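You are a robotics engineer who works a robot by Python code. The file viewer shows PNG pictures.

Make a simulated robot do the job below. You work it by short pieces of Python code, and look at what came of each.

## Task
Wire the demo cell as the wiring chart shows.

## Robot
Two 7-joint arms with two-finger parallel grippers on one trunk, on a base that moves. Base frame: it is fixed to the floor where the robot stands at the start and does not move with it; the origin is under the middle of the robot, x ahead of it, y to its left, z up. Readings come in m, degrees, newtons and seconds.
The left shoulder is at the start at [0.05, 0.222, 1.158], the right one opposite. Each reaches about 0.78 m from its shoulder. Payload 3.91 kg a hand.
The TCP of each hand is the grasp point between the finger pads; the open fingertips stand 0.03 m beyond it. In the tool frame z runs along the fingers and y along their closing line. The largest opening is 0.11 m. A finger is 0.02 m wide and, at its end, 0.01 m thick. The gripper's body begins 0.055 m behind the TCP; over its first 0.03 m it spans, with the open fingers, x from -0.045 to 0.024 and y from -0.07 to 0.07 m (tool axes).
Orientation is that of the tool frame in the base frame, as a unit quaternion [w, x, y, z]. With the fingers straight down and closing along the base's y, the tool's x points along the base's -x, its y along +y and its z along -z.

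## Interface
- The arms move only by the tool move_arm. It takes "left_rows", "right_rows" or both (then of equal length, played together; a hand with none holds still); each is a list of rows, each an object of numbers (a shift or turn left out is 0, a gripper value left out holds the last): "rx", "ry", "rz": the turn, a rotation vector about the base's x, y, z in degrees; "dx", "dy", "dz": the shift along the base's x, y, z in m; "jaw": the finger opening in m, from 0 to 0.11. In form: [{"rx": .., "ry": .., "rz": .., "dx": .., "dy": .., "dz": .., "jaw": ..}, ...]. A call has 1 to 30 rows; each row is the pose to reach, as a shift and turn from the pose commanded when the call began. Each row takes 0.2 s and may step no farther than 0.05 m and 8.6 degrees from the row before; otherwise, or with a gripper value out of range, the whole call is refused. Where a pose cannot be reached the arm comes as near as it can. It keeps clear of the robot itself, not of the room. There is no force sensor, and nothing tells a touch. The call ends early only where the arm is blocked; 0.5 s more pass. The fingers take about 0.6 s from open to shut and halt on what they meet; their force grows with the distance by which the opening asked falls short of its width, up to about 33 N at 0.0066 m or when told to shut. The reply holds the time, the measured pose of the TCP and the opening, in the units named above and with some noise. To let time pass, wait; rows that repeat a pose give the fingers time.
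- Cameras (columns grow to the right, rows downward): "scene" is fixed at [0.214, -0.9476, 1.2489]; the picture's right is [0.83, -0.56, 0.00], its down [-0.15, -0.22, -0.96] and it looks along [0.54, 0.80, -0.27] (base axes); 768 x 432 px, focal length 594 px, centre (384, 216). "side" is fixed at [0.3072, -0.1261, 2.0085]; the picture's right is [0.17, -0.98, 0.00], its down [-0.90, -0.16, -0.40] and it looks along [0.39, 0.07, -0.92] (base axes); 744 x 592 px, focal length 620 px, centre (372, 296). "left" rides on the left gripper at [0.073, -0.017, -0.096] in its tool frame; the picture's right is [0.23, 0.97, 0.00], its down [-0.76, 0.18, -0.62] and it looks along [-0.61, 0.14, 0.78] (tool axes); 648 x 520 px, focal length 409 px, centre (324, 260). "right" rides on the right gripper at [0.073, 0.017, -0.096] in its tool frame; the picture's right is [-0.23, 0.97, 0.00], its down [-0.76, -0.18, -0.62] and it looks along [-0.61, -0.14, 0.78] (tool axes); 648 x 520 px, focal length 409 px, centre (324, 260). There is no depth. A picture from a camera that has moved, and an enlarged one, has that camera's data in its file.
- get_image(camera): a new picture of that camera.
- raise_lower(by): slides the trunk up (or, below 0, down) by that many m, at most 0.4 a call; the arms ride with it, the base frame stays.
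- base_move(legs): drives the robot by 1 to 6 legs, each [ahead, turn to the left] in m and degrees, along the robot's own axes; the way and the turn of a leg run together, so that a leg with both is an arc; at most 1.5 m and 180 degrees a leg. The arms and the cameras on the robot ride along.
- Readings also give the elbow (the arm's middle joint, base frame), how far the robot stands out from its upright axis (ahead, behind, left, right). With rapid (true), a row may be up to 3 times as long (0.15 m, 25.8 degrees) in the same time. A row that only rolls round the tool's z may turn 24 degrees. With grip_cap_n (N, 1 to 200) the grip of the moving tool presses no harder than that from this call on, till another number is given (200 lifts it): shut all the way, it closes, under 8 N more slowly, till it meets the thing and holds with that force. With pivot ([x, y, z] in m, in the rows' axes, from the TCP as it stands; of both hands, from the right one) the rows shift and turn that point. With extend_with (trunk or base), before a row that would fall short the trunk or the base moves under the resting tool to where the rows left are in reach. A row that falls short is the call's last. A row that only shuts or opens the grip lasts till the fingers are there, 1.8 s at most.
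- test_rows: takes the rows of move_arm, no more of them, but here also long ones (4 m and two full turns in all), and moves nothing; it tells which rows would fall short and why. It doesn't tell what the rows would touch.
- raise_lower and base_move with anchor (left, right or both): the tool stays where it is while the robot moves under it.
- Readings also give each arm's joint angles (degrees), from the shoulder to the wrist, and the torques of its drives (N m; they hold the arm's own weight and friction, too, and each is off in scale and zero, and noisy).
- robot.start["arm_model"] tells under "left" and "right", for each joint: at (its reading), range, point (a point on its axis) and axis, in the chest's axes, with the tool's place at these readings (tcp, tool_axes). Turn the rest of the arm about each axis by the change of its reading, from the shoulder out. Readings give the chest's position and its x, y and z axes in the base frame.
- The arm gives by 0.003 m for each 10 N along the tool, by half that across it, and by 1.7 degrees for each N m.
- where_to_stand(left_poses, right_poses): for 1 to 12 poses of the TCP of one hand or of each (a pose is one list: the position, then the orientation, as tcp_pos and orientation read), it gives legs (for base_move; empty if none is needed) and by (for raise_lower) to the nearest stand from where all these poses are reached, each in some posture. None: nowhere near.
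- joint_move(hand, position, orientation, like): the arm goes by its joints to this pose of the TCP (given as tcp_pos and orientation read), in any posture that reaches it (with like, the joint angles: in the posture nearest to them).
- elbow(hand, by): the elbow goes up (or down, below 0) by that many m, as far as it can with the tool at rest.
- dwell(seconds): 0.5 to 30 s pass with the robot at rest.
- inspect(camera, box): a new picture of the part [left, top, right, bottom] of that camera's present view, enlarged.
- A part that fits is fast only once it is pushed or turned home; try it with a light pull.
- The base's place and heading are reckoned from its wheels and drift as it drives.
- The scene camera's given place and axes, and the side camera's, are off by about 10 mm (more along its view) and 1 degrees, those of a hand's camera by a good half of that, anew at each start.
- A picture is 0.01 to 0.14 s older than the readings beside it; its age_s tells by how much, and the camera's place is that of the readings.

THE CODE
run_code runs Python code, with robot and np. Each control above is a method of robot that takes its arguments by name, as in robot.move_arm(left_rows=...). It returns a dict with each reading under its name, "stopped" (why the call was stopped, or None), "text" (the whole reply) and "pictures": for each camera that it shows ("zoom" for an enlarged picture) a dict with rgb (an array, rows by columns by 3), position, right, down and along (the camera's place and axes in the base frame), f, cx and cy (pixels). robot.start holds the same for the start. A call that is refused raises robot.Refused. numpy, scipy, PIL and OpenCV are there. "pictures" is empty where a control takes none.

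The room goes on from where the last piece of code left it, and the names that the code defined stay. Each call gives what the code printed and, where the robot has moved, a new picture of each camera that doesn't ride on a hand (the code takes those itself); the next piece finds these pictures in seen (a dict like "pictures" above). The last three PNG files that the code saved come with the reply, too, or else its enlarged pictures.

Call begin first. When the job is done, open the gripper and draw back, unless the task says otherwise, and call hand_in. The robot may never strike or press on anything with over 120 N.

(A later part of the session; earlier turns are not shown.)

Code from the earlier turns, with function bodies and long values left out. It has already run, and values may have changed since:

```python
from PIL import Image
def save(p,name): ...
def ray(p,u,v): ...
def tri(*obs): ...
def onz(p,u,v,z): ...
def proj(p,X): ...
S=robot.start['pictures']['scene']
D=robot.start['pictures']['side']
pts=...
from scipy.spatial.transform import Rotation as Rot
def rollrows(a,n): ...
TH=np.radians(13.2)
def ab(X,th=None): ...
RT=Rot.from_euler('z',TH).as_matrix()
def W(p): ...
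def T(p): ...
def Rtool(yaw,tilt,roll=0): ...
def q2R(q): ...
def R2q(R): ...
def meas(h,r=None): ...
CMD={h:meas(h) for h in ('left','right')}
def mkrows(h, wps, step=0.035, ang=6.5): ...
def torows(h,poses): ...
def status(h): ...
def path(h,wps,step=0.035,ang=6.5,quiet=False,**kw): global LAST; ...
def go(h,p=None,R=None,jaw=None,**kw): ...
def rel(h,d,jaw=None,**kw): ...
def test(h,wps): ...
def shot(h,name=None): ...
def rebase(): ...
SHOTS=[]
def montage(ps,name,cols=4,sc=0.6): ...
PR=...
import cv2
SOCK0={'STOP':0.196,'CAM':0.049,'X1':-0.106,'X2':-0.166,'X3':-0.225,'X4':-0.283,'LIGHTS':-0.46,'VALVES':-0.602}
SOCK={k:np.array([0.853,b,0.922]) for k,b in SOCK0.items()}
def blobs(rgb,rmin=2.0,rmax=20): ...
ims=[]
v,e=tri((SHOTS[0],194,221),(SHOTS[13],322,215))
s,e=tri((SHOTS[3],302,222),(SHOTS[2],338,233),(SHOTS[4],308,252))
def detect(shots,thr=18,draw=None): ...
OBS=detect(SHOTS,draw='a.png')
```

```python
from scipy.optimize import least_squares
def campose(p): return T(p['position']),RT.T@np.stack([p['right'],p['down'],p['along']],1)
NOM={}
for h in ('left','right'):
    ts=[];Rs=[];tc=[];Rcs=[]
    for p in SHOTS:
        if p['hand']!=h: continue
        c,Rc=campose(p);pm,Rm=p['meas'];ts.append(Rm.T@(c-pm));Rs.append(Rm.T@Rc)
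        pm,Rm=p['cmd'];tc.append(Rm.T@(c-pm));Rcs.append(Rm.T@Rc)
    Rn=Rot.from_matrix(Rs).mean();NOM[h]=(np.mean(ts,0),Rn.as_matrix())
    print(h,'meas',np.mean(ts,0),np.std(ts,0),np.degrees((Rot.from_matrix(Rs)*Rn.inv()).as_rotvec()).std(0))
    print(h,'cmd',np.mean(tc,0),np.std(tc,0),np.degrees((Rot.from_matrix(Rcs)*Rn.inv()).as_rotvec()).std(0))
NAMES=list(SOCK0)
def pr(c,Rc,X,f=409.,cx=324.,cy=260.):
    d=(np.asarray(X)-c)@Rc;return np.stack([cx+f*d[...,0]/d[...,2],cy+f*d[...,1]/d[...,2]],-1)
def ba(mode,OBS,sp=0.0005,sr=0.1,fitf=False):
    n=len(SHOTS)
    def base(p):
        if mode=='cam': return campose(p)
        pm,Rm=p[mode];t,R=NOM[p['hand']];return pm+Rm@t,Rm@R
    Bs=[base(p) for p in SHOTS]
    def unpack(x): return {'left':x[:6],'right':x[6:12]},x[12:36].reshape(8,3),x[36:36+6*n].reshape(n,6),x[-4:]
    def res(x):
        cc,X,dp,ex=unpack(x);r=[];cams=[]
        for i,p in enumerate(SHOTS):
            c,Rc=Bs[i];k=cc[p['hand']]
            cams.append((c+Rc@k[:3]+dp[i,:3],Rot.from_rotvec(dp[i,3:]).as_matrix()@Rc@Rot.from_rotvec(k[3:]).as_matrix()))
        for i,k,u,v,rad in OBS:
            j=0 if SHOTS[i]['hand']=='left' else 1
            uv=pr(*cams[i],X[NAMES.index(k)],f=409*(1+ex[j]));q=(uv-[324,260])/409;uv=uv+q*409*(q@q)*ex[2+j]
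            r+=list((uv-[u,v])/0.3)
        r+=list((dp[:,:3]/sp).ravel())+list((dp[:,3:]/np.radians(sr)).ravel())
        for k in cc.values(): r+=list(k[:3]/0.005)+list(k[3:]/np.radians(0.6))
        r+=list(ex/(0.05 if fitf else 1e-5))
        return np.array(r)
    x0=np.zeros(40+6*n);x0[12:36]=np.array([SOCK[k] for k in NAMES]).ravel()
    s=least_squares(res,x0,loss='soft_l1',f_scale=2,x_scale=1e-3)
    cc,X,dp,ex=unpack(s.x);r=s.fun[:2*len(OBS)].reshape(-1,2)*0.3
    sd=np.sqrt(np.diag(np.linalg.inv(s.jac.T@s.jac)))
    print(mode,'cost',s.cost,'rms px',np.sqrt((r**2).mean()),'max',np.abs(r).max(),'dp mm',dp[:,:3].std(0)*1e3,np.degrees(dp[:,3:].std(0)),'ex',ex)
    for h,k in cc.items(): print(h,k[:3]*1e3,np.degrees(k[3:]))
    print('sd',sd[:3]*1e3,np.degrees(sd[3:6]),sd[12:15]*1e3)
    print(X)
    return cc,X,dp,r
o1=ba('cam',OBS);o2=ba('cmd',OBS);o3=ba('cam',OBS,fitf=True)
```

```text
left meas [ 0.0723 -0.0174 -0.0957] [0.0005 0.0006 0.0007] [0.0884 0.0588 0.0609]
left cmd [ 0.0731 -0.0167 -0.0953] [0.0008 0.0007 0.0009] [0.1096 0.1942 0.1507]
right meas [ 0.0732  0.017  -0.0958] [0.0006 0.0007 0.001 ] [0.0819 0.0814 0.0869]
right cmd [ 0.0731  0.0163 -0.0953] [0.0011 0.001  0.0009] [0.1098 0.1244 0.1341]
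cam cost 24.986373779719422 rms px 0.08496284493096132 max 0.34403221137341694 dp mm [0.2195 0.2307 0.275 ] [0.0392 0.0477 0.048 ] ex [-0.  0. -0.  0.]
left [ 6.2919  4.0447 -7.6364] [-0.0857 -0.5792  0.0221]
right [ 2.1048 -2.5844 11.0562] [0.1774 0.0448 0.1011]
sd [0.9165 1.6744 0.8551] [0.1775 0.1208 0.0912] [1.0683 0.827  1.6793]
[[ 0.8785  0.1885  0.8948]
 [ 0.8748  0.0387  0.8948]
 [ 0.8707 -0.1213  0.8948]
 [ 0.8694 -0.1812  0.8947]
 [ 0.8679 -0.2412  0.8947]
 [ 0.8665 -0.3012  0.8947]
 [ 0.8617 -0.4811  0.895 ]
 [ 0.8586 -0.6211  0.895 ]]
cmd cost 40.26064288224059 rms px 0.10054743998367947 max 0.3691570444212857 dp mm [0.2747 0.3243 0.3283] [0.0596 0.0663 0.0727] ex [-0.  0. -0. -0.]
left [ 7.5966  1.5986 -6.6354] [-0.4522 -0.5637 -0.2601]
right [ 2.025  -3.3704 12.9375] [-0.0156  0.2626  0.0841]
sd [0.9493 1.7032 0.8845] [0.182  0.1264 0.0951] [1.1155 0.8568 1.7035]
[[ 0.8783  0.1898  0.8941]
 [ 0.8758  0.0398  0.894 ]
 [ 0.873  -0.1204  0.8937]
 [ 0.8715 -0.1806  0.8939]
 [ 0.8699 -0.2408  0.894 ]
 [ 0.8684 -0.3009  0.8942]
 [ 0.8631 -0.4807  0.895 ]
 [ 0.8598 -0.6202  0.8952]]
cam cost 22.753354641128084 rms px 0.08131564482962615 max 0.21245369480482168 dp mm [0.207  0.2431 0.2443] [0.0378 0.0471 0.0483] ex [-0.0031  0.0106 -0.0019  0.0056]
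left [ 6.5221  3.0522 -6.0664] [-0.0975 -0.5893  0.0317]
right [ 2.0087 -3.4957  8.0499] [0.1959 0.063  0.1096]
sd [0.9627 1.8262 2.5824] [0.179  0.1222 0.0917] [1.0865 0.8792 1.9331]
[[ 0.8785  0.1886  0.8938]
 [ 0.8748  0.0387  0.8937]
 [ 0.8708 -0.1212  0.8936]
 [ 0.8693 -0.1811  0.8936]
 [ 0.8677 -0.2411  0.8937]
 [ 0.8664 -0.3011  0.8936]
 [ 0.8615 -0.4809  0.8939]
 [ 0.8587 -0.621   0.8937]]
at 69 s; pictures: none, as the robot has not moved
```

```python
CC=o1[0];Xs=o1[1]
sl=np.polyfit(Xs[:,1],Xs[:,0],1)[0];dth=-np.arctan(sl);print(np.degrees(dth))
RTold=RT.copy();TH=TH+dth;RT=Rot.from_euler('z',TH).as_matrix();Cv=RT.T@RTold
SOCK={k:Cv@Xs[i] for i,k in enumerate(NAMES)}
for h in CMD: CMD[h]=(Cv@CMD[h][0],Cv@CMD[h][1])
for p in SHOTS:
    for k in ('meas','cmd'): p[k]=(Cv@p[k][0],Cv@p[k][1])
for k in SOCK: print(k,SOCK[k])
def cam(p):
    c,Rc=campose(p)
    if p.get('hand') in CC:
        k=CC[p['hand']];return c+Rc@k[:3],Rc@Rot.from_rotvec(k[3:]).as_matrix()
    return c,Rc
def P(p,X): c,Rc=cam(p);return pr(c,Rc,X,p['f'],p['cx'],p['cy'])
def RAY(p,u,v):
    c,Rc=cam(p);d=Rc@np.array([(u-p['cx'])/p['f'],(v-p['cy'])/p['f'],1]);return c,d/np.linalg.norm(d)
def ON(p,u,v,ax,val):
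    o,d=RAY(p,u,v);return o+d*(val-o[ax])/d[ax]
def TRI(*obs):
    A=np.zeros((3,3));b=np.zeros(3);rs=[]
    for p,u,v in obs:
        o,d=RAY(p,u,v);M=np.eye(3)-np.outer(d,d);A+=M;b+=M@o;rs.append((o,M))
    x=np.linalg.solve(A,b)
    return x,[round(float(np.linalg.norm(M@(x-o)))*1e3,2) for o,M in rs]
def toolpose(p):
    c,Rc=campose(p);t,R=NOM[p['hand']];Rm=Rc@R.T;return c-Rm@t,Rm
def crop(p,box,sc=4,pts=(),grid=True):
    l,t,r_,b=box;im=cv2.resize(p['rgb'][t:b,l:r_],None,fx=sc,fy=sc,interpolation=cv2.INTER_CUBIC)
    if grid:
        for u in range((l//20+1)*20,r_,20): cv2.line(im,((u-l)*sc,0),((u-l)*sc,8),(255,0,255),1);cv2.putText(im,str(u),((u-l)*sc-12,20),0,0.4,(255,0,255),1)
        for v in range((t//20+1)*20,b,20): cv2.line(im,(0,(v-t)*sc),(8,(v-t)*sc),(255,0,255),1);cv2.putText(im,str(v),(10,(v-t)*sc+4),0,0.4,(255,0,255),1)
    for q in pts: cv2.circle(im,(int((q[0]-l)*sc),int((q[1]-t)*sc)),2,(255,0,0),-1)
    return im
def sv(im,name): Image.fromarray(im).save(name)
print('radii mm',[(k,round(float(rad*np.linalg.norm(0+(SOCK[k]-cam(SHOTS[i])[0])@cam(SHOTS[i])[1][:,2])/409*1e3),1)) for i,k,u,v,rad in OBS if abs(u-324)<60])
sv(crop(SHOTS[13],(60,30,440,360),3),'a.png');sv(crop(SHOTS[16],(240,80,440,330),4),'b.png');sv(crop(SHOTS[3],(220,130,500,340),4),'c.png')
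```

```text
-1.420300665968353
STOP [0.8736 0.2102 0.8948]
CAM [0.8736 0.0603 0.8948]
X1 [ 0.8734 -0.0997  0.8948]
X2 [ 0.8736 -0.1596  0.8947]
X3 [ 0.8736 -0.2196  0.8947]
X4 [ 0.8737 -0.2796  0.8947]
LIGHTS [ 0.8733 -0.4596  0.895 ]
VALVES [ 0.8737 -0.5997  0.895 ]
radii mm [('LIGHTS', 5.3), ('CAM', 4.9), ('STOP', 4.9), ('STOP', 4.9), ('STOP', 4.9), ('CAM', 4.4), ('CAM', 5.1), ('CAM', 4.8), ('X1', 5.1), ('X1', 5.0), ('X2', 4.7), ('X2', 5.0), ('VALVES', 5.3), ('VALVES', 5.4), ('VALVES', 5.4), ('LIGHTS', 5.4), ('LIGHTS', 5.3), ('X4', 5.4), ('X3', 5.4), ('X4', 5.3), ('X2', 5.4), ('X3', 5.4), ('X1', 5.5), ('X2', 5.4), ('X4', 5.1), ('VALVES', 5.2)]
at 69 s; pictures: a.png, b.png, c.png
```

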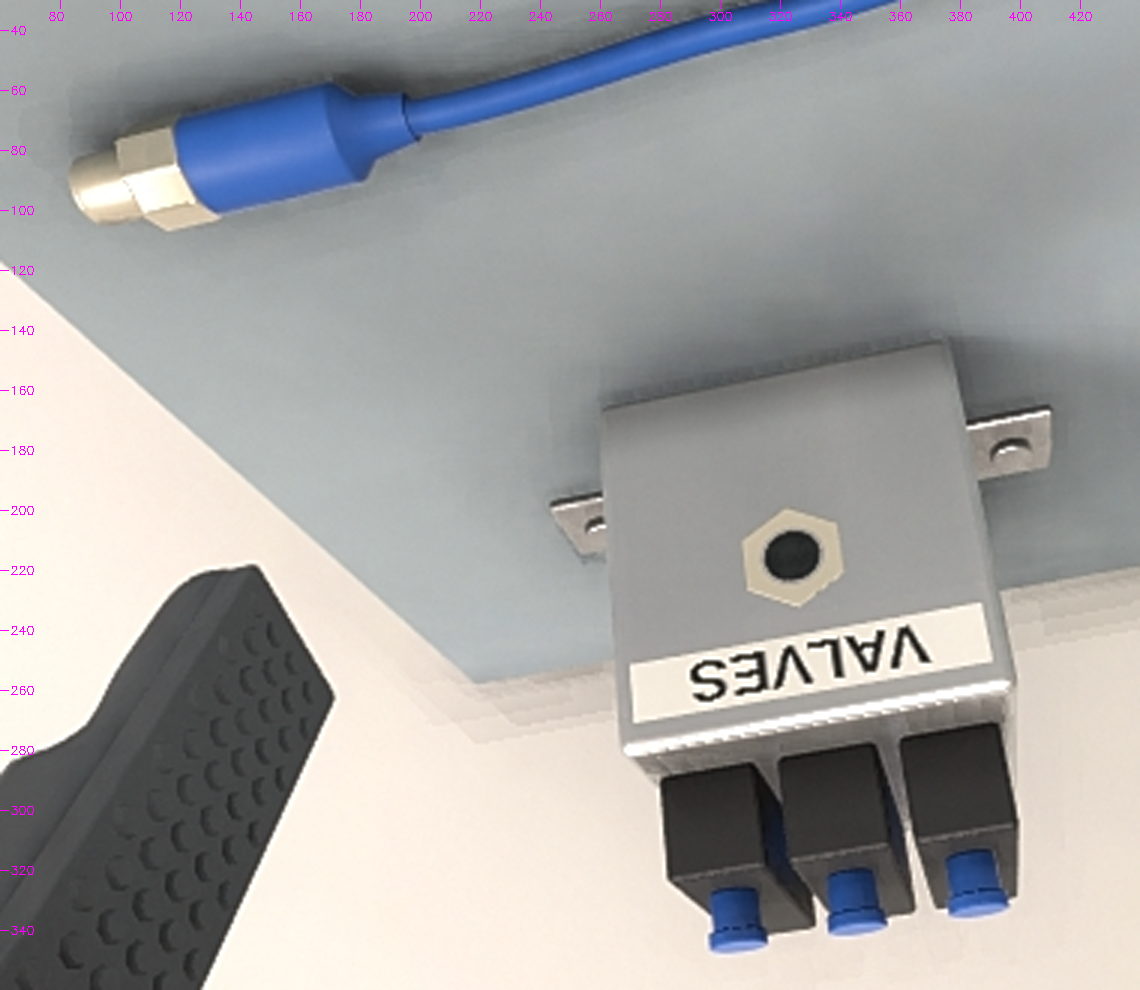

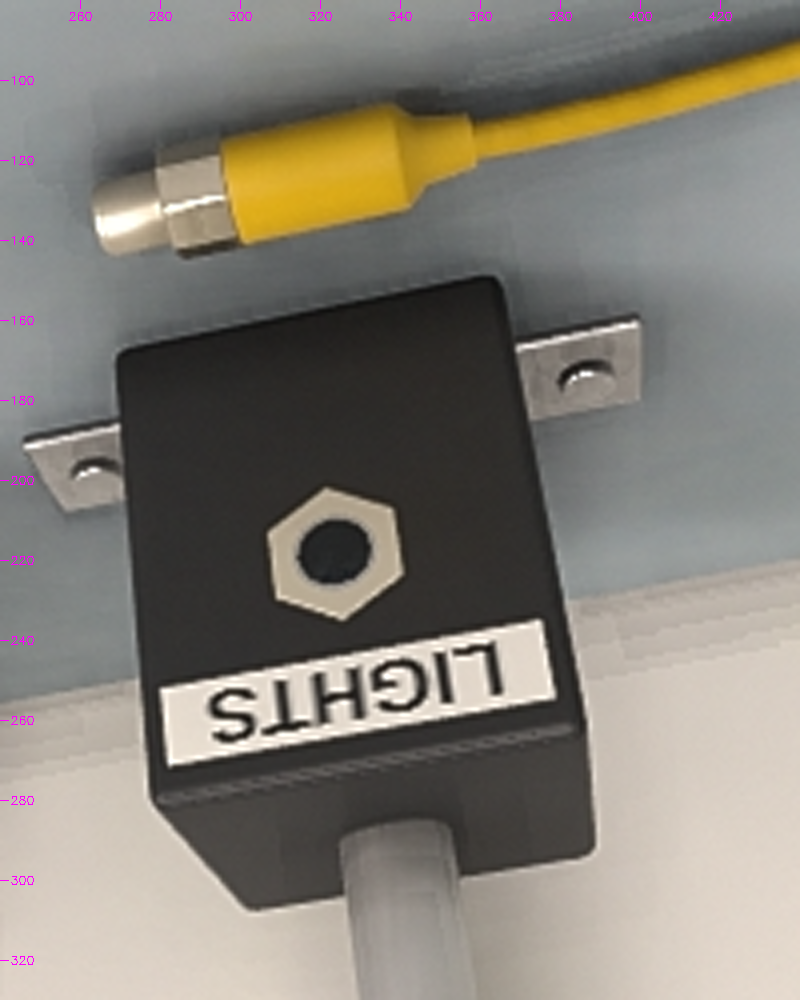

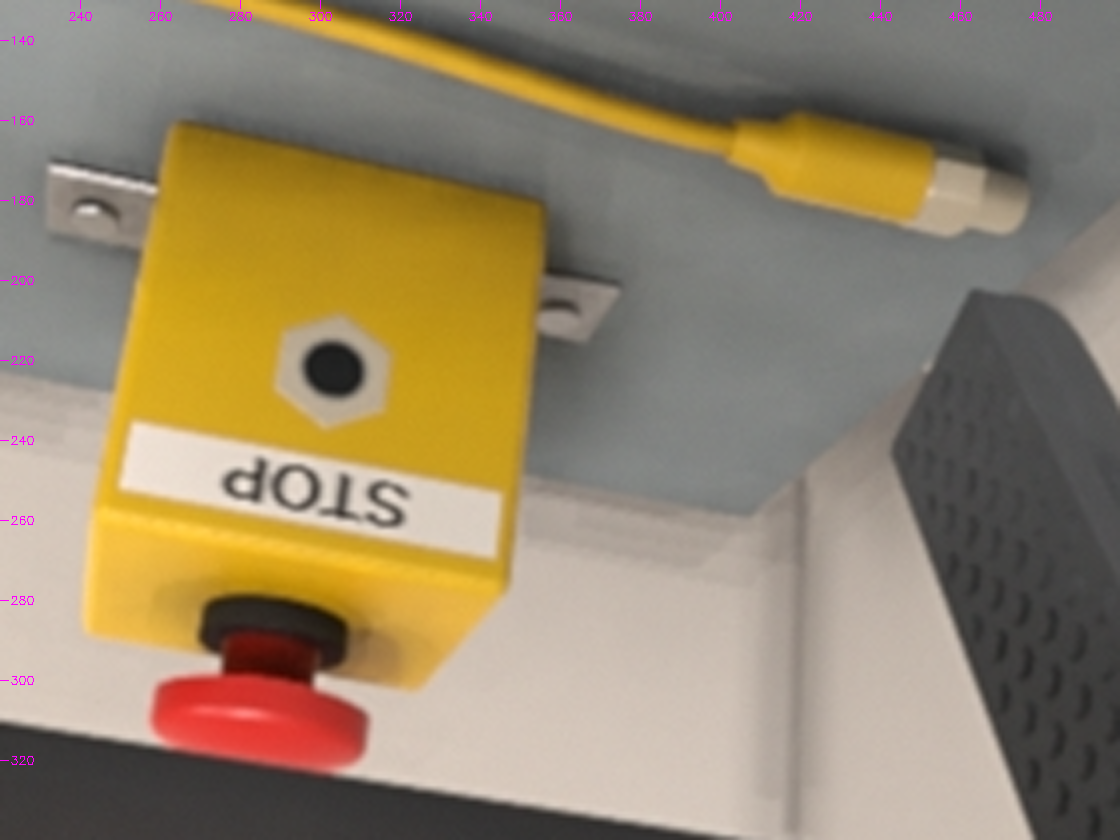

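```python
A0=0.8736
for i,uvs in [(13,[(262,166),(374,143),(268,281),(396,259)]),(16,[(270,168),(364,149),(278.5,280),(386,260.5)]),(3,[(264,160.5),(355,181),(244,256),(347,275)])]:
    for uv in uvs: print(i,uv,ON(SHOTS[i],*uv,0,A0+0.0004))
# fingertips in tool frame
def toolray(p,u,v):
    o,d=RAY(p,u,v);pm,Rm=toolpose(p);return Rm.T@(o-pm),Rm.T@d
for i,uvs,y in [(13,[(146,218.5),(171.5,262.5)],-0.055),(13,[(494,143),(493,201)],0.055),(3,[(463,202.5),(442.5,241.5)],0.055),(3,[(156,138),(158,187)],-0.055)]:
    for uv in uvs:
        o,d=toolray(SHOTS[i],*uv);print(i,uv,o+d*(y-o[1])/d[1],o+d*(0.03-o[2])/d[2])
ZT=0.850
p=SHOTS[16]
for nm,uv in [('tip',(263.5,134)),('nutfront',(281,131)),('nutback',(297,127.5)),('bodyend',(340,119)),('cone',(344,118)),('relief',(358.5,115)),('top edge',(318,110.3)),('bot edge',(321,136.5)),('tip top',(274,123)),('tip bot',(276,143))]:
    print(nm,ON(p,*uv,2,ZT+0.008))
print(cam(p)[0])
```

```text
13 (262, 166) [ 0.874 -0.634  0.853]
13 (374, 143) [ 0.874  -0.5624  0.8525]
13 (268, 281) [ 0.874  -0.635   0.9305]
13 (396, 259) [ 0.874  -0.5628  0.9301]
16 (270, 168) [ 0.874  -0.4906  0.852 ]
16 (364, 149) [ 0.874  -0.4295  0.8521]
16 (278.5, 280) [ 0.874  -0.4909  0.9288]
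16 (386, 260.5) [ 0.874  -0.4289  0.9281]
3 (264, 160.5) [0.874  0.1745 0.8527]
3 (355, 181) [0.874  0.243  0.8529]
3 (244, 256) [0.874  0.1741 0.9277]
3 (347, 275) [0.874  0.2441 0.9277]
13 (146, 218.5) [ 0.0107 -0.055   0.028 ] [ 0.0097 -0.0563  0.03  ]
13 (171.5, 262.5) [-0.008  -0.055   0.0276] [-0.0096 -0.0565  0.03  ]
13 (494, 143) [0.0117 0.055  0.0268] [0.0101 0.0561 0.03  ]
13 (493, 201) [-0.0076  0.055   0.0264] [-0.01    0.0562  0.03  ]
3 (463, 202.5) [0.0103 0.055  0.0281] [0.0094 0.0559 0.03  ]
3 (442.5, 241.5) [-0.0085  0.055   0.0287] [-0.0093  0.0556  0.03  ]
3 (156, 138) [ 0.0113 -0.055   0.026 ] [ 0.0094 -0.0563  0.03  ]
3 (158, 187) [-0.0075 -0.055   0.0265] [-0.0097 -0.0562  0.03  ]
tip [ 0.8346 -0.4828  0.858 ]
nutfront [ 0.8352 -0.473   0.858 ]
nutback [ 0.8351 -0.464   0.858 ]
bodyend [ 0.8357 -0.4403  0.858 ]
cone [ 0.8356 -0.4381  0.858 ]
relief [ 0.8357 -0.4303  0.858 ]
top edge [ 0.8257 -0.4506  0.858 ]
bot edge [ 0.8465 -0.4527  0.858 ]
tip top [ 0.828  -0.4749  0.858 ]
tip bot [ 0.844  -0.4784  0.858 ]
[ 0.6587 -0.4366  1.0092]
at 69 s; pictures: none, as the robot has not moved
```

```python
o,d=toolray(SHOTS[3],600,368);print('bar corner',o+d*(-0.055-o[2])/d[2])
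print('ctrl ends',ON(SHOTS[18],278,180,0,A0),ON(SHOTS[8],346,182,0,A0),ON(SHOTS[8],337,322,0,A0))
FIXOBS={'scene':[],'side':[]}
def zoom(c,box):
    p=robot.inspect(camera=c,box=[int(x) for x in box])['pictures']['zoom'];p['camname']=c
    if c in ('left','right'): p['hand']=c
    return p
for c,idx,P0 in (('scene',0,S),('side',1,D)):
    for k in NAMES:
        u,v=pts[k][idx];w,h=(64,36) if c=='scene' else (62,49)
        z=zoom(c,[u-w,v-h,u+w,v+h]);B=blobs(z['rgb'],4,40)
        if len(B)==0: print(c,k,'none');continue
        sc=z['f']/P0['f'];uv=np.stack([(B[:,0]-z['cx'])/sc+P0['cx'],(B[:,1]-z['cy'])/sc+P0['cy']],1)
        j=np.linalg.norm(uv-[u,v],axis=1).argmin();print(c,k,uv[j],B[j,2:]/sc)
        if np.linalg.norm(uv[j]-[u,v])<3: FIXOBS[c].append((SOCK[k],uv[j]))
save(z,'a.png')
```

```text
bar corner [ 0.0229  0.0547 -0.055 ]
ctrl ends [ 0.8736 -0.3182  0.854 ] [ 0.8736 -0.0649  0.8553] [ 0.8736 -0.0607  0.9592]
scene STOP [267.0931 185.3998] [2.2284 1.2908]
scene CAM [306.9872 195.8686] [2.3794 1.4795]
scene X1 [356.3077 208.8189] [2.5911 1.7577]
scene X2 [376.9619 214.2467] [2.6665 1.8844]
scene X3 [398.9575 220.0153] [2.7397 1.9895]
scene X4 [422.4629 226.1941] [2.8154 2.1205]
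scene LIGHTS [503.606  247.4875] [3.183  2.5927]
scene VALVES [580.6681 267.7223] [3.5849 3.0276]
side STOP [157.8314 250.7379] [2.902  1.2303]
side CAM [232.7402 248.449 ] [2.8153 1.2497]
side X1 [312.1213 246.0394] [2.7558 1.2805]
side X2 [341.7465 245.1248] [2.7468 1.2883]
side X3 [371.298  244.2423] [2.717  1.2754]
side X4 [400.7977 243.3337] [2.7325 1.2633]
side LIGHTS [488.8542 240.6532] [2.7451 1.2317]
side VALVES [556.8658 238.5794] [2.8329 1.1824]
at 69 s; pictures: a.png
```

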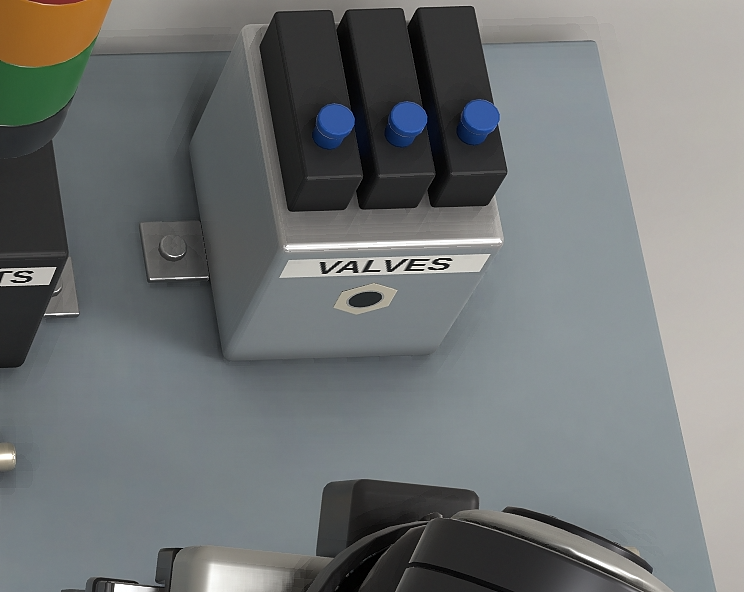

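```python
from scipy.optimize import minimize
def colmask(rgb,col):
    hsv=cv2.cvtColor(rgb,cv2.COLOR_RGB2HSV).astype(float);H=hsv[...,0]*2;Sa=hsv[...,1]/255;V=hsv[...,2]
    h0={'red':0,'yellow':47,'green':140,'blue':220}[col];dh=np.abs((H-h0+180)%360-180)
    return np.clip((Sa-0.30)/0.25,0,1)*(dh<(28 if col in('green','blue') else 16))*(V>25)
def axis(yaw,pitch=0):
    y=np.radians(yaw);q=np.radians(pitch);return np.array([np.cos(y)*np.cos(q),np.sin(y)*np.cos(q),np.sin(q)])
def circ(N,d,s,r,n=32):
    e1=np.cross(d,[0,0,1.]);e1/=np.linalg.norm(e1);e2=np.cross(d,e1);t=np.linspace(0,2*np.pi,n,endpoint=False)
    return N+d*s+r*(np.outer(np.cos(t),e1)+np.outer(np.sin(t),e2))
GEO=dict(rb=0.007,lb=0.024,rt=0.0052,ln=0.009,lt=0.010)
def segs():
    g=GEO;b0=-g['ln'];b1=b0-g['lb']
    return {'tip':[(g['lt'],g['rt']-0.001),(g['lt']-0.001,g['rt']),(0,g['rt'])],'nut':[(0,0.0073),(b0,0.0073)],'body':[(b0,g['rb']),(b1,g['rb']),(b1-0.003,0.0044)],'relief':[(b1-0.003,0.0044),(b1-0.010,0.0035)]}
def hull(p,N,d,part): 
    q=np.vstack([P(p,circ(N,d,s,r)) for s,r in segs()[part]]).astype(np.float32);return cv2.convexHull(q)[:,0]
def drawplug(p,N,d,box,sc=4,im=None):
    im=crop(p,box,sc) if im is None else im
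    for part in segs():
        q=(hull(p,N,d,part)-box[:2])*sc-0.5
        cv2.polylines(im,[np.round(q*16).astype(np.int32)],True,(255,0,255),1,cv2.LINE_AA,4)
    return im
def boxof(p,N,d,m=18):
    q=np.vstack([hull(p,N,d,k) for k in segs()]);Hh,Ww=p['rgb'].shape[:2]
    return np.array([max(0,int(q[:,0].min())-m),max(0,int(q[:,1].min())-m),min(Ww,int(q[:,0].max())+m),min(Hh,int(q[:,1].max())+m)])
def rendercol(p,N,d,box,ss=4):
    im=np.zeros(((box[3]-box[1])*ss,(box[2]-box[0])*ss),np.uint8)
    def fill(q,v): cv2.fillConvexPoly(im,np.round(((q-box[:2])*ss-0.5)*16).astype(np.int32),v,cv2.LINE_AA,4)
    front=(cam(p)[0]-(N-d*GEO['ln']))@d>0
    if not front: pass
    fill(hull(p,N,d,'body'),255);fill(hull(p,N,d,'relief'),255)
    if front: fill(hull(p,N,d,'nut'),0)
    else:
        pass
    return cv2.resize(im,(box[2]-box[0],box[3]-box[1]),interpolation=cv2.INTER_AREA)/255.
ZP=0.857
def fitplug(ps,col,N0,yaw0,freez=False,m=14,verbose=True):
    x=np.array([N0[0]*1e3,N0[1]*1e3,yaw0/2,N0[2]*1e3 if len(N0)>2 else ZP*1e3])
    def un(x): return np.array([x[0],x[1],x[3] if len(x)>3 else z0])*1e-3,axis(x[2]*2)
    z0=x[3]
    if not freez: x=x[:3]
    for blur,mm in ((4,m*2),(1.0,m)):
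        N,d=un(x);data=[]
        for p in ps:
            k=max(1,p['f']/np.linalg.norm(N-cam(p)[0])/1800)
            box=boxof(p,N,d,int(mm*k));M=colmask(p['rgb'],col)[box[1]:box[3],box[0]:box[2]]
            data.append((p,box,cv2.GaussianBlur(M,(0,0),blur*k),k))
        def res(x):
            N,d=un(x)
            return np.concatenate([(cv2.GaussianBlur(rendercol(p,N,d,box),(0,0),blur*k)-M).ravel()/k for p,box,M,k in data])
        def jac(x): 
            J=[]
            for i in range(len(x)):
                e=np.zeros(len(x));e[i]=0.3;J.append((res(x+e)-res(x-e))/0.6)
            return np.array(J).T
        s=least_squares(res,x,jac=jac,max_nfev=25,xtol=1e-6);x=s.x
    N,d=un(x)
    if verbose: print(col,'N',N,'yaw %.1f'%(x[2]*2),'cost %.1f'%s.cost)
    return N,x[2]*2
def showplug(ps,N,yaw,name,pitch=0):
    ims=[]
    for p in ps:
        d=axis(yaw,pitch);box=boxof(p,N,d);sc=max(1,int(500/max(box[2]-box[0],box[3]-box[1])));im=drawplug(p,N,d,box,sc)
        k=min(1,520/max(im.shape[:2]));im=cv2.resize(im,None,fx=k,fy=k) if k<1 else im
        c=np.zeros((522,522,3),np.uint8);c[:im.shape[0],:im.shape[1]]=im;ims.append(c)
    sv(np.hstack(ims),name)
ps=[SHOTS[i] for i in (16,14,15)]
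N,y=fitplug(ps,'yellow',[0.835,-0.473,ZP],-90,freez=True);showplug(ps,N,y,'a.png')
ps=[SHOTS[i] for i in (13,12,15)]
N,y=fitplug(ps,'blue',ON(SHOTS[13],103,90,2,ZP),-90,freez=True);showplug(ps,N,y,'b.png')
ps=[SHOTS[i] for i in (6,2,4)]
N,y=fitplug(ps,'blue',ON(SHOTS[6],392,92,2,ZP),90,freez=True);showplug(ps,N,y,'c.png')
```

```text
yellow N [ 0.8371 -0.4716  0.8567] yaw -88.6 cost 245.7
blue N [ 0.7899 -0.6796  0.8577] yaw -90.0 cost 292.9
blue N [0.7903 0.1    0.8559] yaw 90.4 cost 288.4
at 69 s; pictures: a.png, b.png, c.png
```

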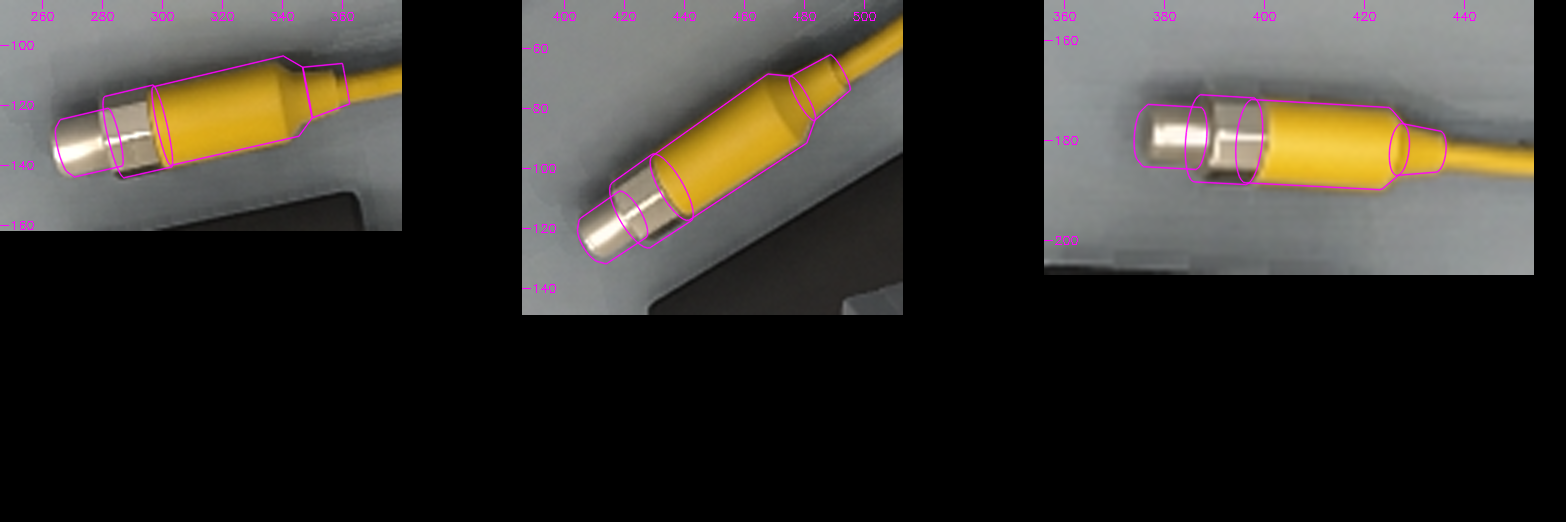

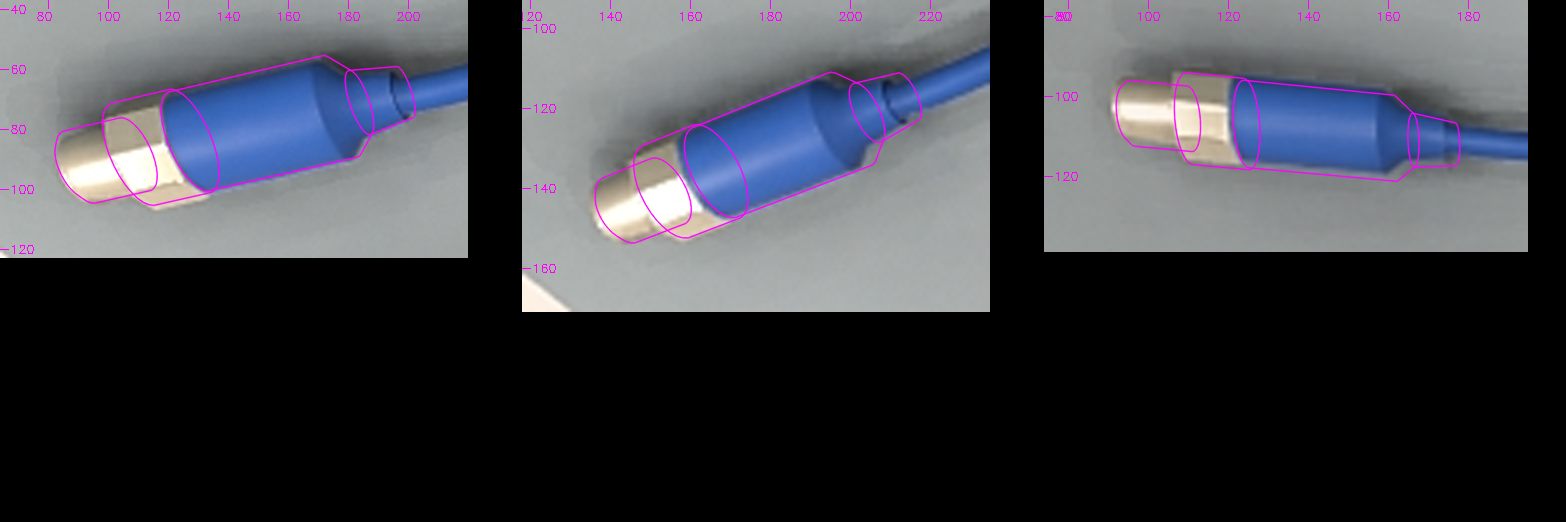

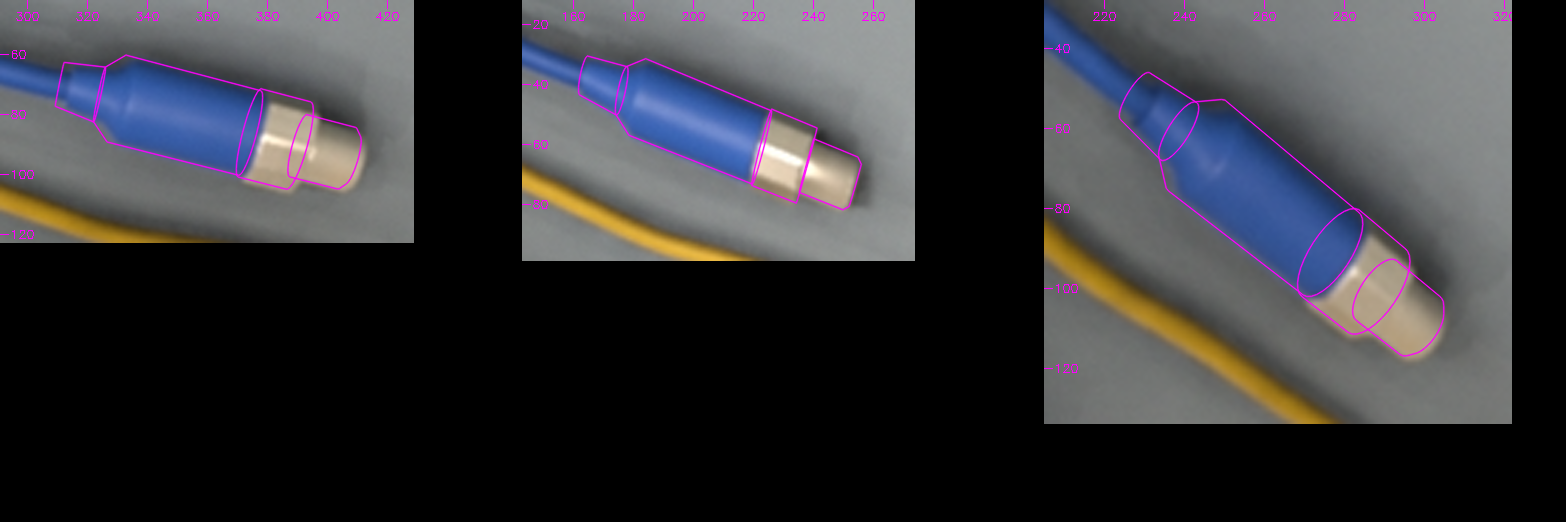

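```python
GEO['lb']=0.023
_segs=segs
def rendercol(p,N,d,box,ss=4):
    im=np.zeros(((box[3]-box[1])*ss,(box[2]-box[0])*ss),np.uint8)
    def fill(q,v): cv2.fillConvexPoly(im,np.round(((q-box[:2])*ss-0.5)*16).astype(np.int32),v,cv2.LINE_8,4)
    front=(cam(p)[0]-(N-d*GEO['ln']))@d>0
    fill(hull(p,N,d,'body'),255);fill(hull(p,N,d,'relief'),255)
    q=np.vstack([P(p,circ(N,d,s,0.0024)) for s in (-0.04,-0.052)]).astype(np.float32);fill(cv2.convexHull(q)[:,0],255)
    if front: fill(hull(p,N,d,'nut'),0)
    return cv2.resize(im,(box[2]-box[0],box[3]-box[1]),interpolation=cv2.INTER_AREA)/255.
PLUG={}
PLUG['yelR']=fitplug([SHOTS[i] for i in (16,14,15)],'yellow',[0.837,-0.472,ZP],-90)
PLUG['blueR']=fitplug([SHOTS[i] for i in (13,12,15)],'blue',[0.79,-0.68,ZP],-90)
PLUG['blueL']=fitplug([SHOTS[i] for i in (6,2,4)],'blue',[0.79,0.1,ZP],90)
PLUG['yelL']=fitplug([SHOTS[i] for i in (3,5,1)],'yellow',ON(SHOTS[3],467,179,2,ZP),90)
PLUG['greenL']=fitplug([SHOTS[i] for i in (2,4)],'green',ON(SHOTS[2],571,85,2,ZP),90)
PLUG['redL']=fitplug([SHOTS[11]],'red',ON(SHOTS[11],521,73,2,ZP),90)
S['camname']='scene';D['camname']='side'
FC={}
def cam(p):
    c,Rc=campose(p);k=CC.get(p.get('hand')) if p.get('hand') else FC.get(p.get('camname'))
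    if k is not None: return c+Rc@k[:3],Rc@Rot.from_rotvec(k[3:]).as_matrix()
    return c,Rc
def fitfix(c,P0,obs):
    def res(k):
        FC[c]=k;return np.concatenate([(P(P0,X)-uv)/w for X,uv,w in obs]+[k[:3]/0.03,k[3:]/0.03])
    s=least_squares(res,np.zeros(6),x_scale=1e-3);FC[c]=s.x;print(c,s.x[:3]*1e3,np.degrees(s.x[3:]),np.round(s.fun[:-6],1))
for c,P0,idx in (('scene',S,0),('side',D,1)):
    obs=[(X,uv,0.15) for X,uv in FIXOBS[c]]+[(PLUG[k][0]+axis(PLUG[k][1])*0.01,np.array(pts[k][idx]),1.5) for k in PLUG]
    fitfix(c,P0,obs)
for k in ['redR','greenR','redL','greenL','blueR','yelL']:
    print(k,TRI((S,*pts[k][0]),(D,*pts[k][1])),ON(D,*pts[k][1],2,ZP))
print('table',[ON(D,*uv,2,ZT) for uv in [(76,442),(644,421),(596,196),(109,209)]],'wall',ON(D,185,480,2,0),ON(D,180,550,2,0))
print('tower top',TRI((S,521,124),(D,508,166)),'button',TRI((S,278,160),(D,151,221)))
```

```text
yellow N [ 0.8363 -0.4716  0.857 ] yaw -89.7 cost 72.1
blue N [ 0.7903 -0.6801  0.857 ] yaw -90.4 cost 101.3
blue N [0.7891 0.0998 0.857 ] yaw 90.9 cost 61.7
yellow N [0.8356 0.3075 0.857 ] yaw 91.5 cost 54.0
green N [0.7111 0.274  0.857 ] yaw 83.3 cost 291.2
red N [ 0.6141 -0.064   0.857 ] yaw 89.9 cost 31.2
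scene [-5.6327  3.2392 11.8853] [-1.1779  1.3533  0.4086] [ 0.2 -0.3  0.1 -0.1 -0.2  0.1 -0.   0.2  0.1  0.3  0.2  0.2 -0.5 -0.1  0.3 -0.3 -0.1  0.2  0.3  0.4 -0.8  0.2 -0.6 -0.2 -0.3 -0.1  0.5 -0.2]
side [-1.7396  7.0331  1.9328] [0.3954 0.7862 0.2093] [ 0.  -0.2 -0.1 -0.1  0.1  0.3 -0.1  0.1  0.1 -0.  -0.  -0.2  0.1  0.5  0.1 -0.5 -0.6 -0.  -0.8 -0.1 -0.3  0.1  0.4  0.4  0.4 -0.2 -0.1 -0. ]
redR (array([ 0.6123, -0.6932,  0.8582]), [0.39, 0.39]) [ 0.6123 -0.6934  0.857 ]
greenR (array([ 0.6404, -0.3108,  0.8575]), [0.11, 0.11]) [ 0.6406 -0.3109  0.857 ]
redL (array([ 0.6134, -0.0538,  0.8569]), [0.75, 0.75]) [ 0.6141 -0.0542  0.857 ]
greenL (array([0.7131, 0.2852, 0.8561]), [0.99, 0.99]) [0.7119 0.2852 0.857 ]
blueR (array([ 0.7884, -0.6908,  0.8592]), [0.77, 0.77]) [ 0.79   -0.6924  0.857 ]
yelL (array([0.8386, 0.3195, 0.8549]), [0.7, 0.7]) [0.8369 0.3189 0.857 ]
table [array([0.5054, 0.3365, 0.85  ]), array([ 0.504 , -0.7176,  0.85  ]), array([ 1.0014, -0.7201,  0.85  ]), array([1.0037, 0.341 , 0.85  ])] wall [0.5485 0.3649 0.    ] [0.3465 0.3635 0.    ]
tower top (array([ 0.9068, -0.4587,  1.1045]), [0.12, 0.12]) button (array([0.9089, 0.209 , 0.9528]), [0.79, 0.79])
at 69 s; pictures: none, as the robot has not moved
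```

```python
PLUG['redR']=(np.array([0.6123,-0.683,ZP]),-90);PLUG['greenR']=(np.array([0.6405,-0.301,ZP]),-90)
TILT=25
def grasp_tcp(N,yaw): return np.array([N[0],N[1],ZP])-0.0316*axis(yaw)+[0,0,0.0256]
N,yw=PLUG['blueR'];G=grasp_tcp(N,yw)
test('right',[(G+[0,0,0.1],Rtool(yw,TILT)),(G,Rtool(yw,TILT)),(G+[0,0,0.06],Rtool(yw,TILT)),([0.81,-0.6,0.9206],Rtool(0,TILT)),([0.845,-0.6,0.9206],Rtool(0,TILT))])
path('right',[([0.74,-0.62,1.0],Rtool(yw,TILT),0.04),(G+[0,0,0.035],None,0.04)])
p=shot('right','a.png');print(toolpose(p)[0]-CMD['right'][0])
N2,y2=fitplug([p],'blue',N,yw);showplug([p],N2,y2,'b.png')
```

```text
every row is in reach
right pos [ 0.791  -0.6496  0.9163] err mm [ 0.5 -1.1 -1.3] rot err [-0.12  0.08  0.16] gap 0.0404 elbow [ 0.54  -0.695  1.151] j [86.1, 57.5, -99.0, 86.8, -112.7, 91.2, -56.7] chest [ 0.3032 -0.2384  1.1671]
[-0.0006 -0.001   0.0001]
blue N [ 0.7887 -0.6804  0.857 ] yaw -90.2 cost 103.4
at 73 s; pictures: scene, side, a.png, b.png
```

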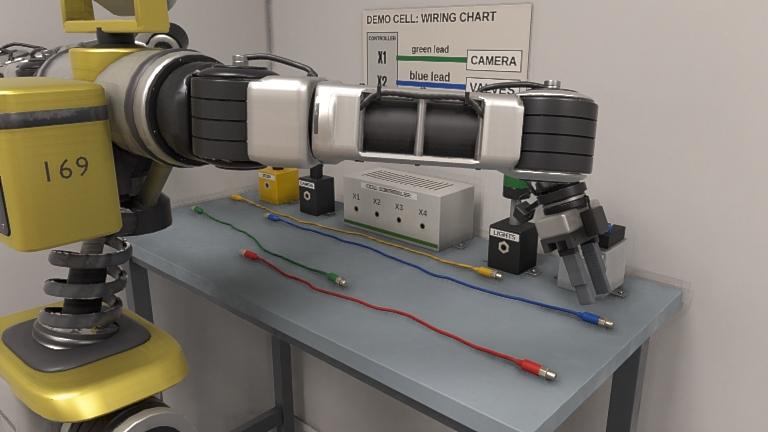

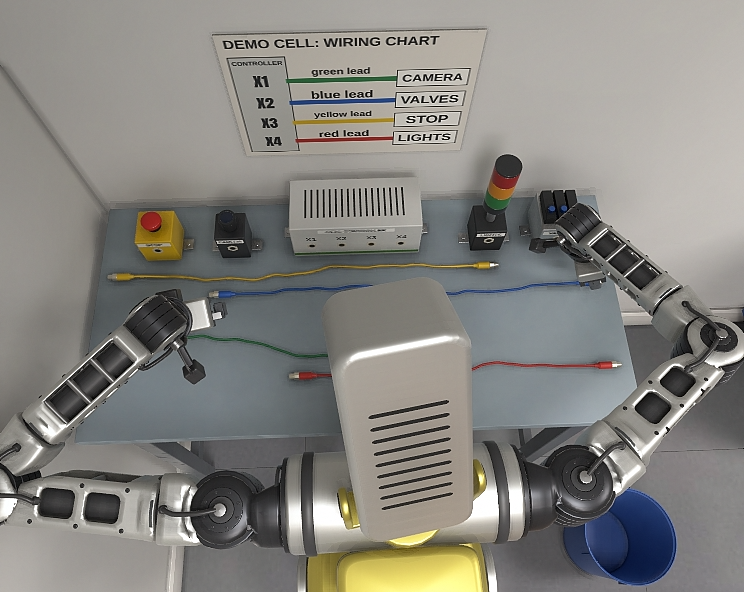

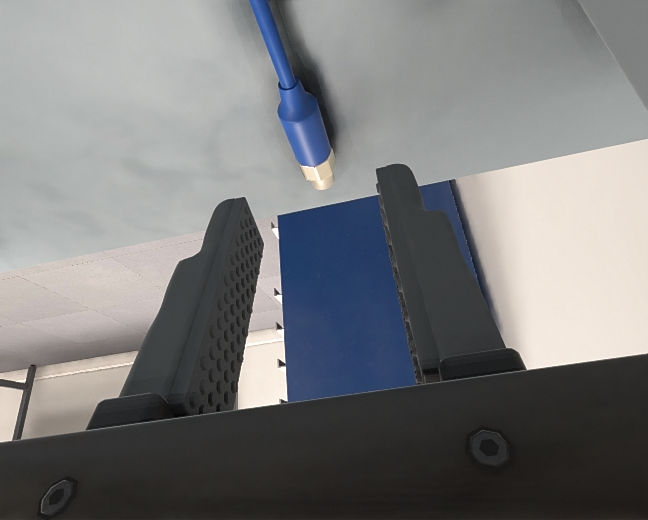

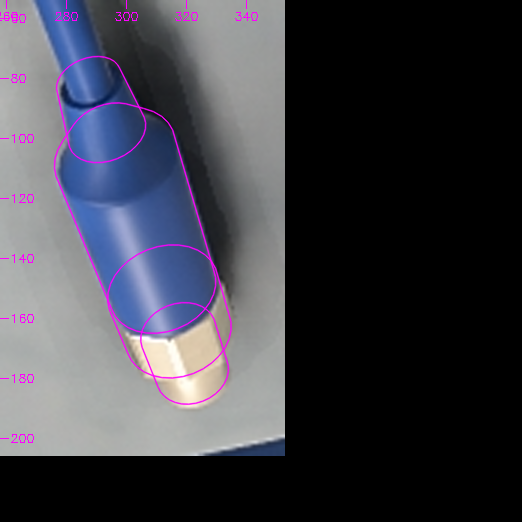

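```python
Nf,yf=fitplug([p,SHOTS[13],SHOTS[12],SHOTS[15]],'blue',N2,y2,freez=True)
G=grasp_tcp(N2,y2)+[0.0005,0.001,0]
go('right',G+[0,0,0.004],Rtool(y2,TILT),step=0.012)
p=shot('right','a.png');print(toolpose(p)[0]-CMD['right'][0])
def fingerpts(pm,Rm,gap):
    out=[]
    for sy in (-1,1):
        out.append([pm+Rm@np.array(v) for v in [(0.01,sy*gap/2,-0.0),(0.01,sy*gap/2,0.03),(-0.01,sy*gap/2,0.03),(-0.01,sy*gap/2,0.0)]])
    return np.array(out)
def szoom(X,w=64,c='scene'):
    P0=S if c=='scene' else D;u,v=P(P0,X);h=w*(36/64 if c=='scene' else 592/744)
    return zoom(c,[round(u-w),round(v-h),round(u+w),round(v+h)])
def overlay(z,lines=(),plugs=(),name=None,col=(255,0,255)):
    im=z['rgb'].copy()
    for L in lines: cv2.polylines(im,[np.round((P(z,np.array(L))-0.5)*16).astype(np.int32)],False,(0,255,255),1,cv2.LINE_AA,4)
    for N,d in plugs:
        for part in segs(): cv2.polylines(im,[np.round((hull(z,N,d,part)-0.5)*16).astype(np.int32)],True,col,1,cv2.LINE_AA,4)
    if name: sv(im,name)
    return im
z=szoom(N2+[0,0.02,0.005]);overlay(z,fingerpts(*toolpose(p),0.042),[(N2,axis(y2))],'b.png');
```

```text
blue N [ 0.789  -0.6792  0.8587] yaw -90.4 cost 226.7
right pos [ 0.7888 -0.6489  0.8859] err mm [-0.5 -1.1 -0.7] rot err [-0.14 -0.08  0.01] gap 0.0404 elbow [ 0.541 -0.693  1.138] j [82.6, 56.6, -99.9, 85.4, -114.2, 87.5, -55.3] chest [ 0.3033 -0.2384  1.1671]
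[-0.0008 -0.001  -0.0008]
at 74 s; pictures: scene, side, a.png, b.png
```

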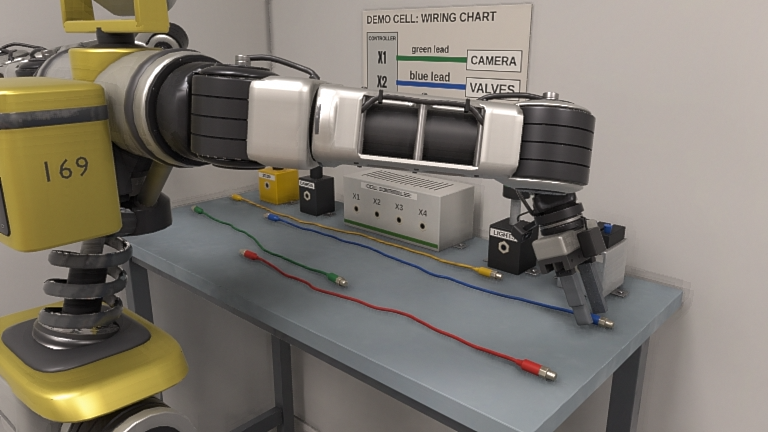

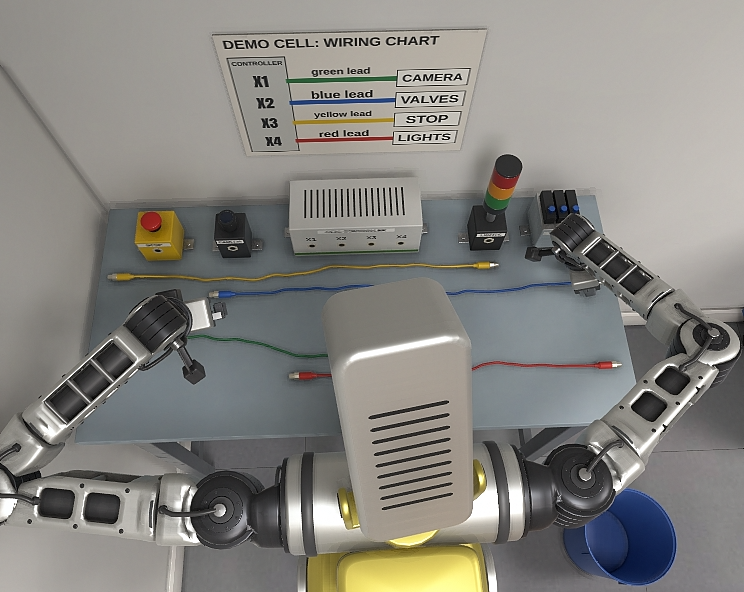

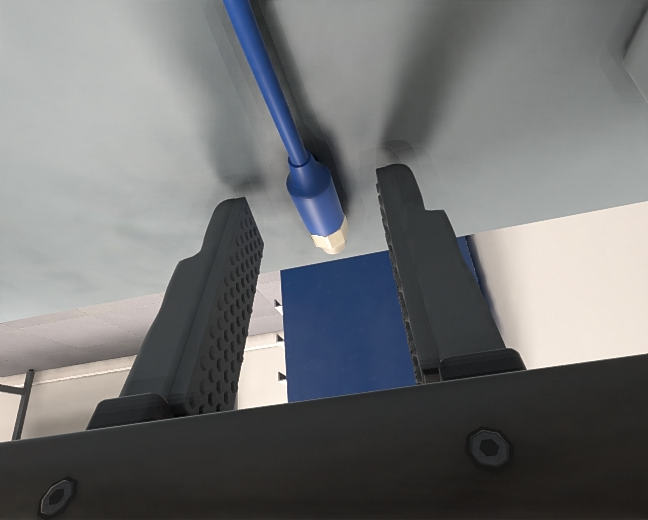

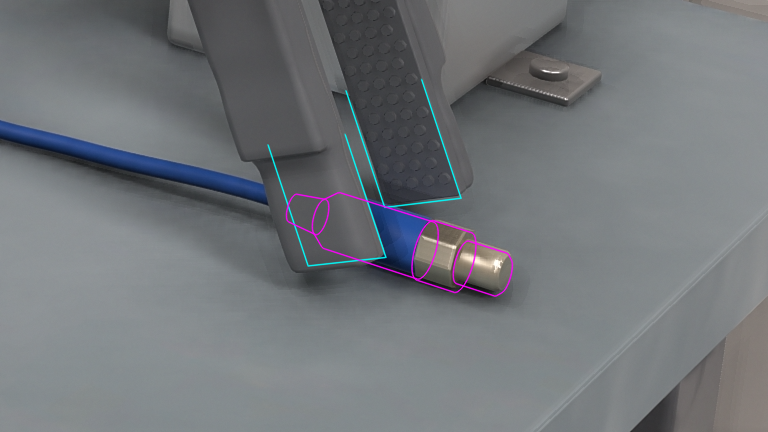

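```python
ZP=0.8577
rel('right',[0,0,-0.0027]);go('right',jaw=0.02,quiet=True);go('right',jaw=0.0)
p=shot('right');pm,Rm=toolpose(p);print(pm)
rel('right',[0,0.003,0.04],step=0.012)
p=shot('right','a.png');pm2,Rm2=toolpose(p)
HELD={}
HELD['right']=(Rm.T@(np.array([pm[0],N2[1]+0.0005,ZP])-pm),Rm.T@axis(y2));print(HELD)
def heldpose(h,p):
    pm,Rm=toolpose(p);return pm+Rm@HELD[h][0],Rm@HELD[h][1]
Nh,dh=heldpose('right',p)
z=szoom(Nh+[0,0.02,0.005]);overlay(z,fingerpts(pm2,Rm2,0.014),[(Nh,dh)],'b.png');
z=zoom('right',[250,160,420,296]);overlay(z,[],[(Nh,dh)],'c.png');
```

```text
right pos [ 0.7897 -0.6504  0.8839] err mm [ 0.4 -2.7  0. ] rot err [-0.14 -0.08  0.01] gap 0.0404 elbow [ 0.543 -0.69   1.139] j [82.4, 56.5, -99.9, 85.0, -114.3, 87.2, -55.4] chest [ 0.3033 -0.2384  1.1671]
right pos [ 0.7897 -0.6504  0.8838] err mm [ 0.4 -2.7 -0.1] rot err [-0.14 -0.08  0.01] gap 0.013 elbow [ 0.545 -0.69   1.14 ] j [82.4, 56.5, -99.9, 85.0, -114.3, 87.1, -55.4] chest [ 0.3033 -0.2384  1.1671]
[ 0.79   -0.6508  0.8847]
right pos [ 0.7896 -0.6464  0.9229] err mm [ 0.3 -1.6 -1. ] rot err [-0.14 -0.08  0.01] gap 0.013 elbow [ 0.539 -0.694  1.15 ] j [86.2, 57.9, -98.1, 87.8, -112.7, 92.3, -56.5] chest [ 0.3033 -0.2383  1.1671]
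{'right': (array([-0.0148,  0.0002,  0.0368]), array([-0.9047,  0.0013,  0.426 ]))}
at 77 s; pictures: scene, side, a.png, b.png, c.png
```

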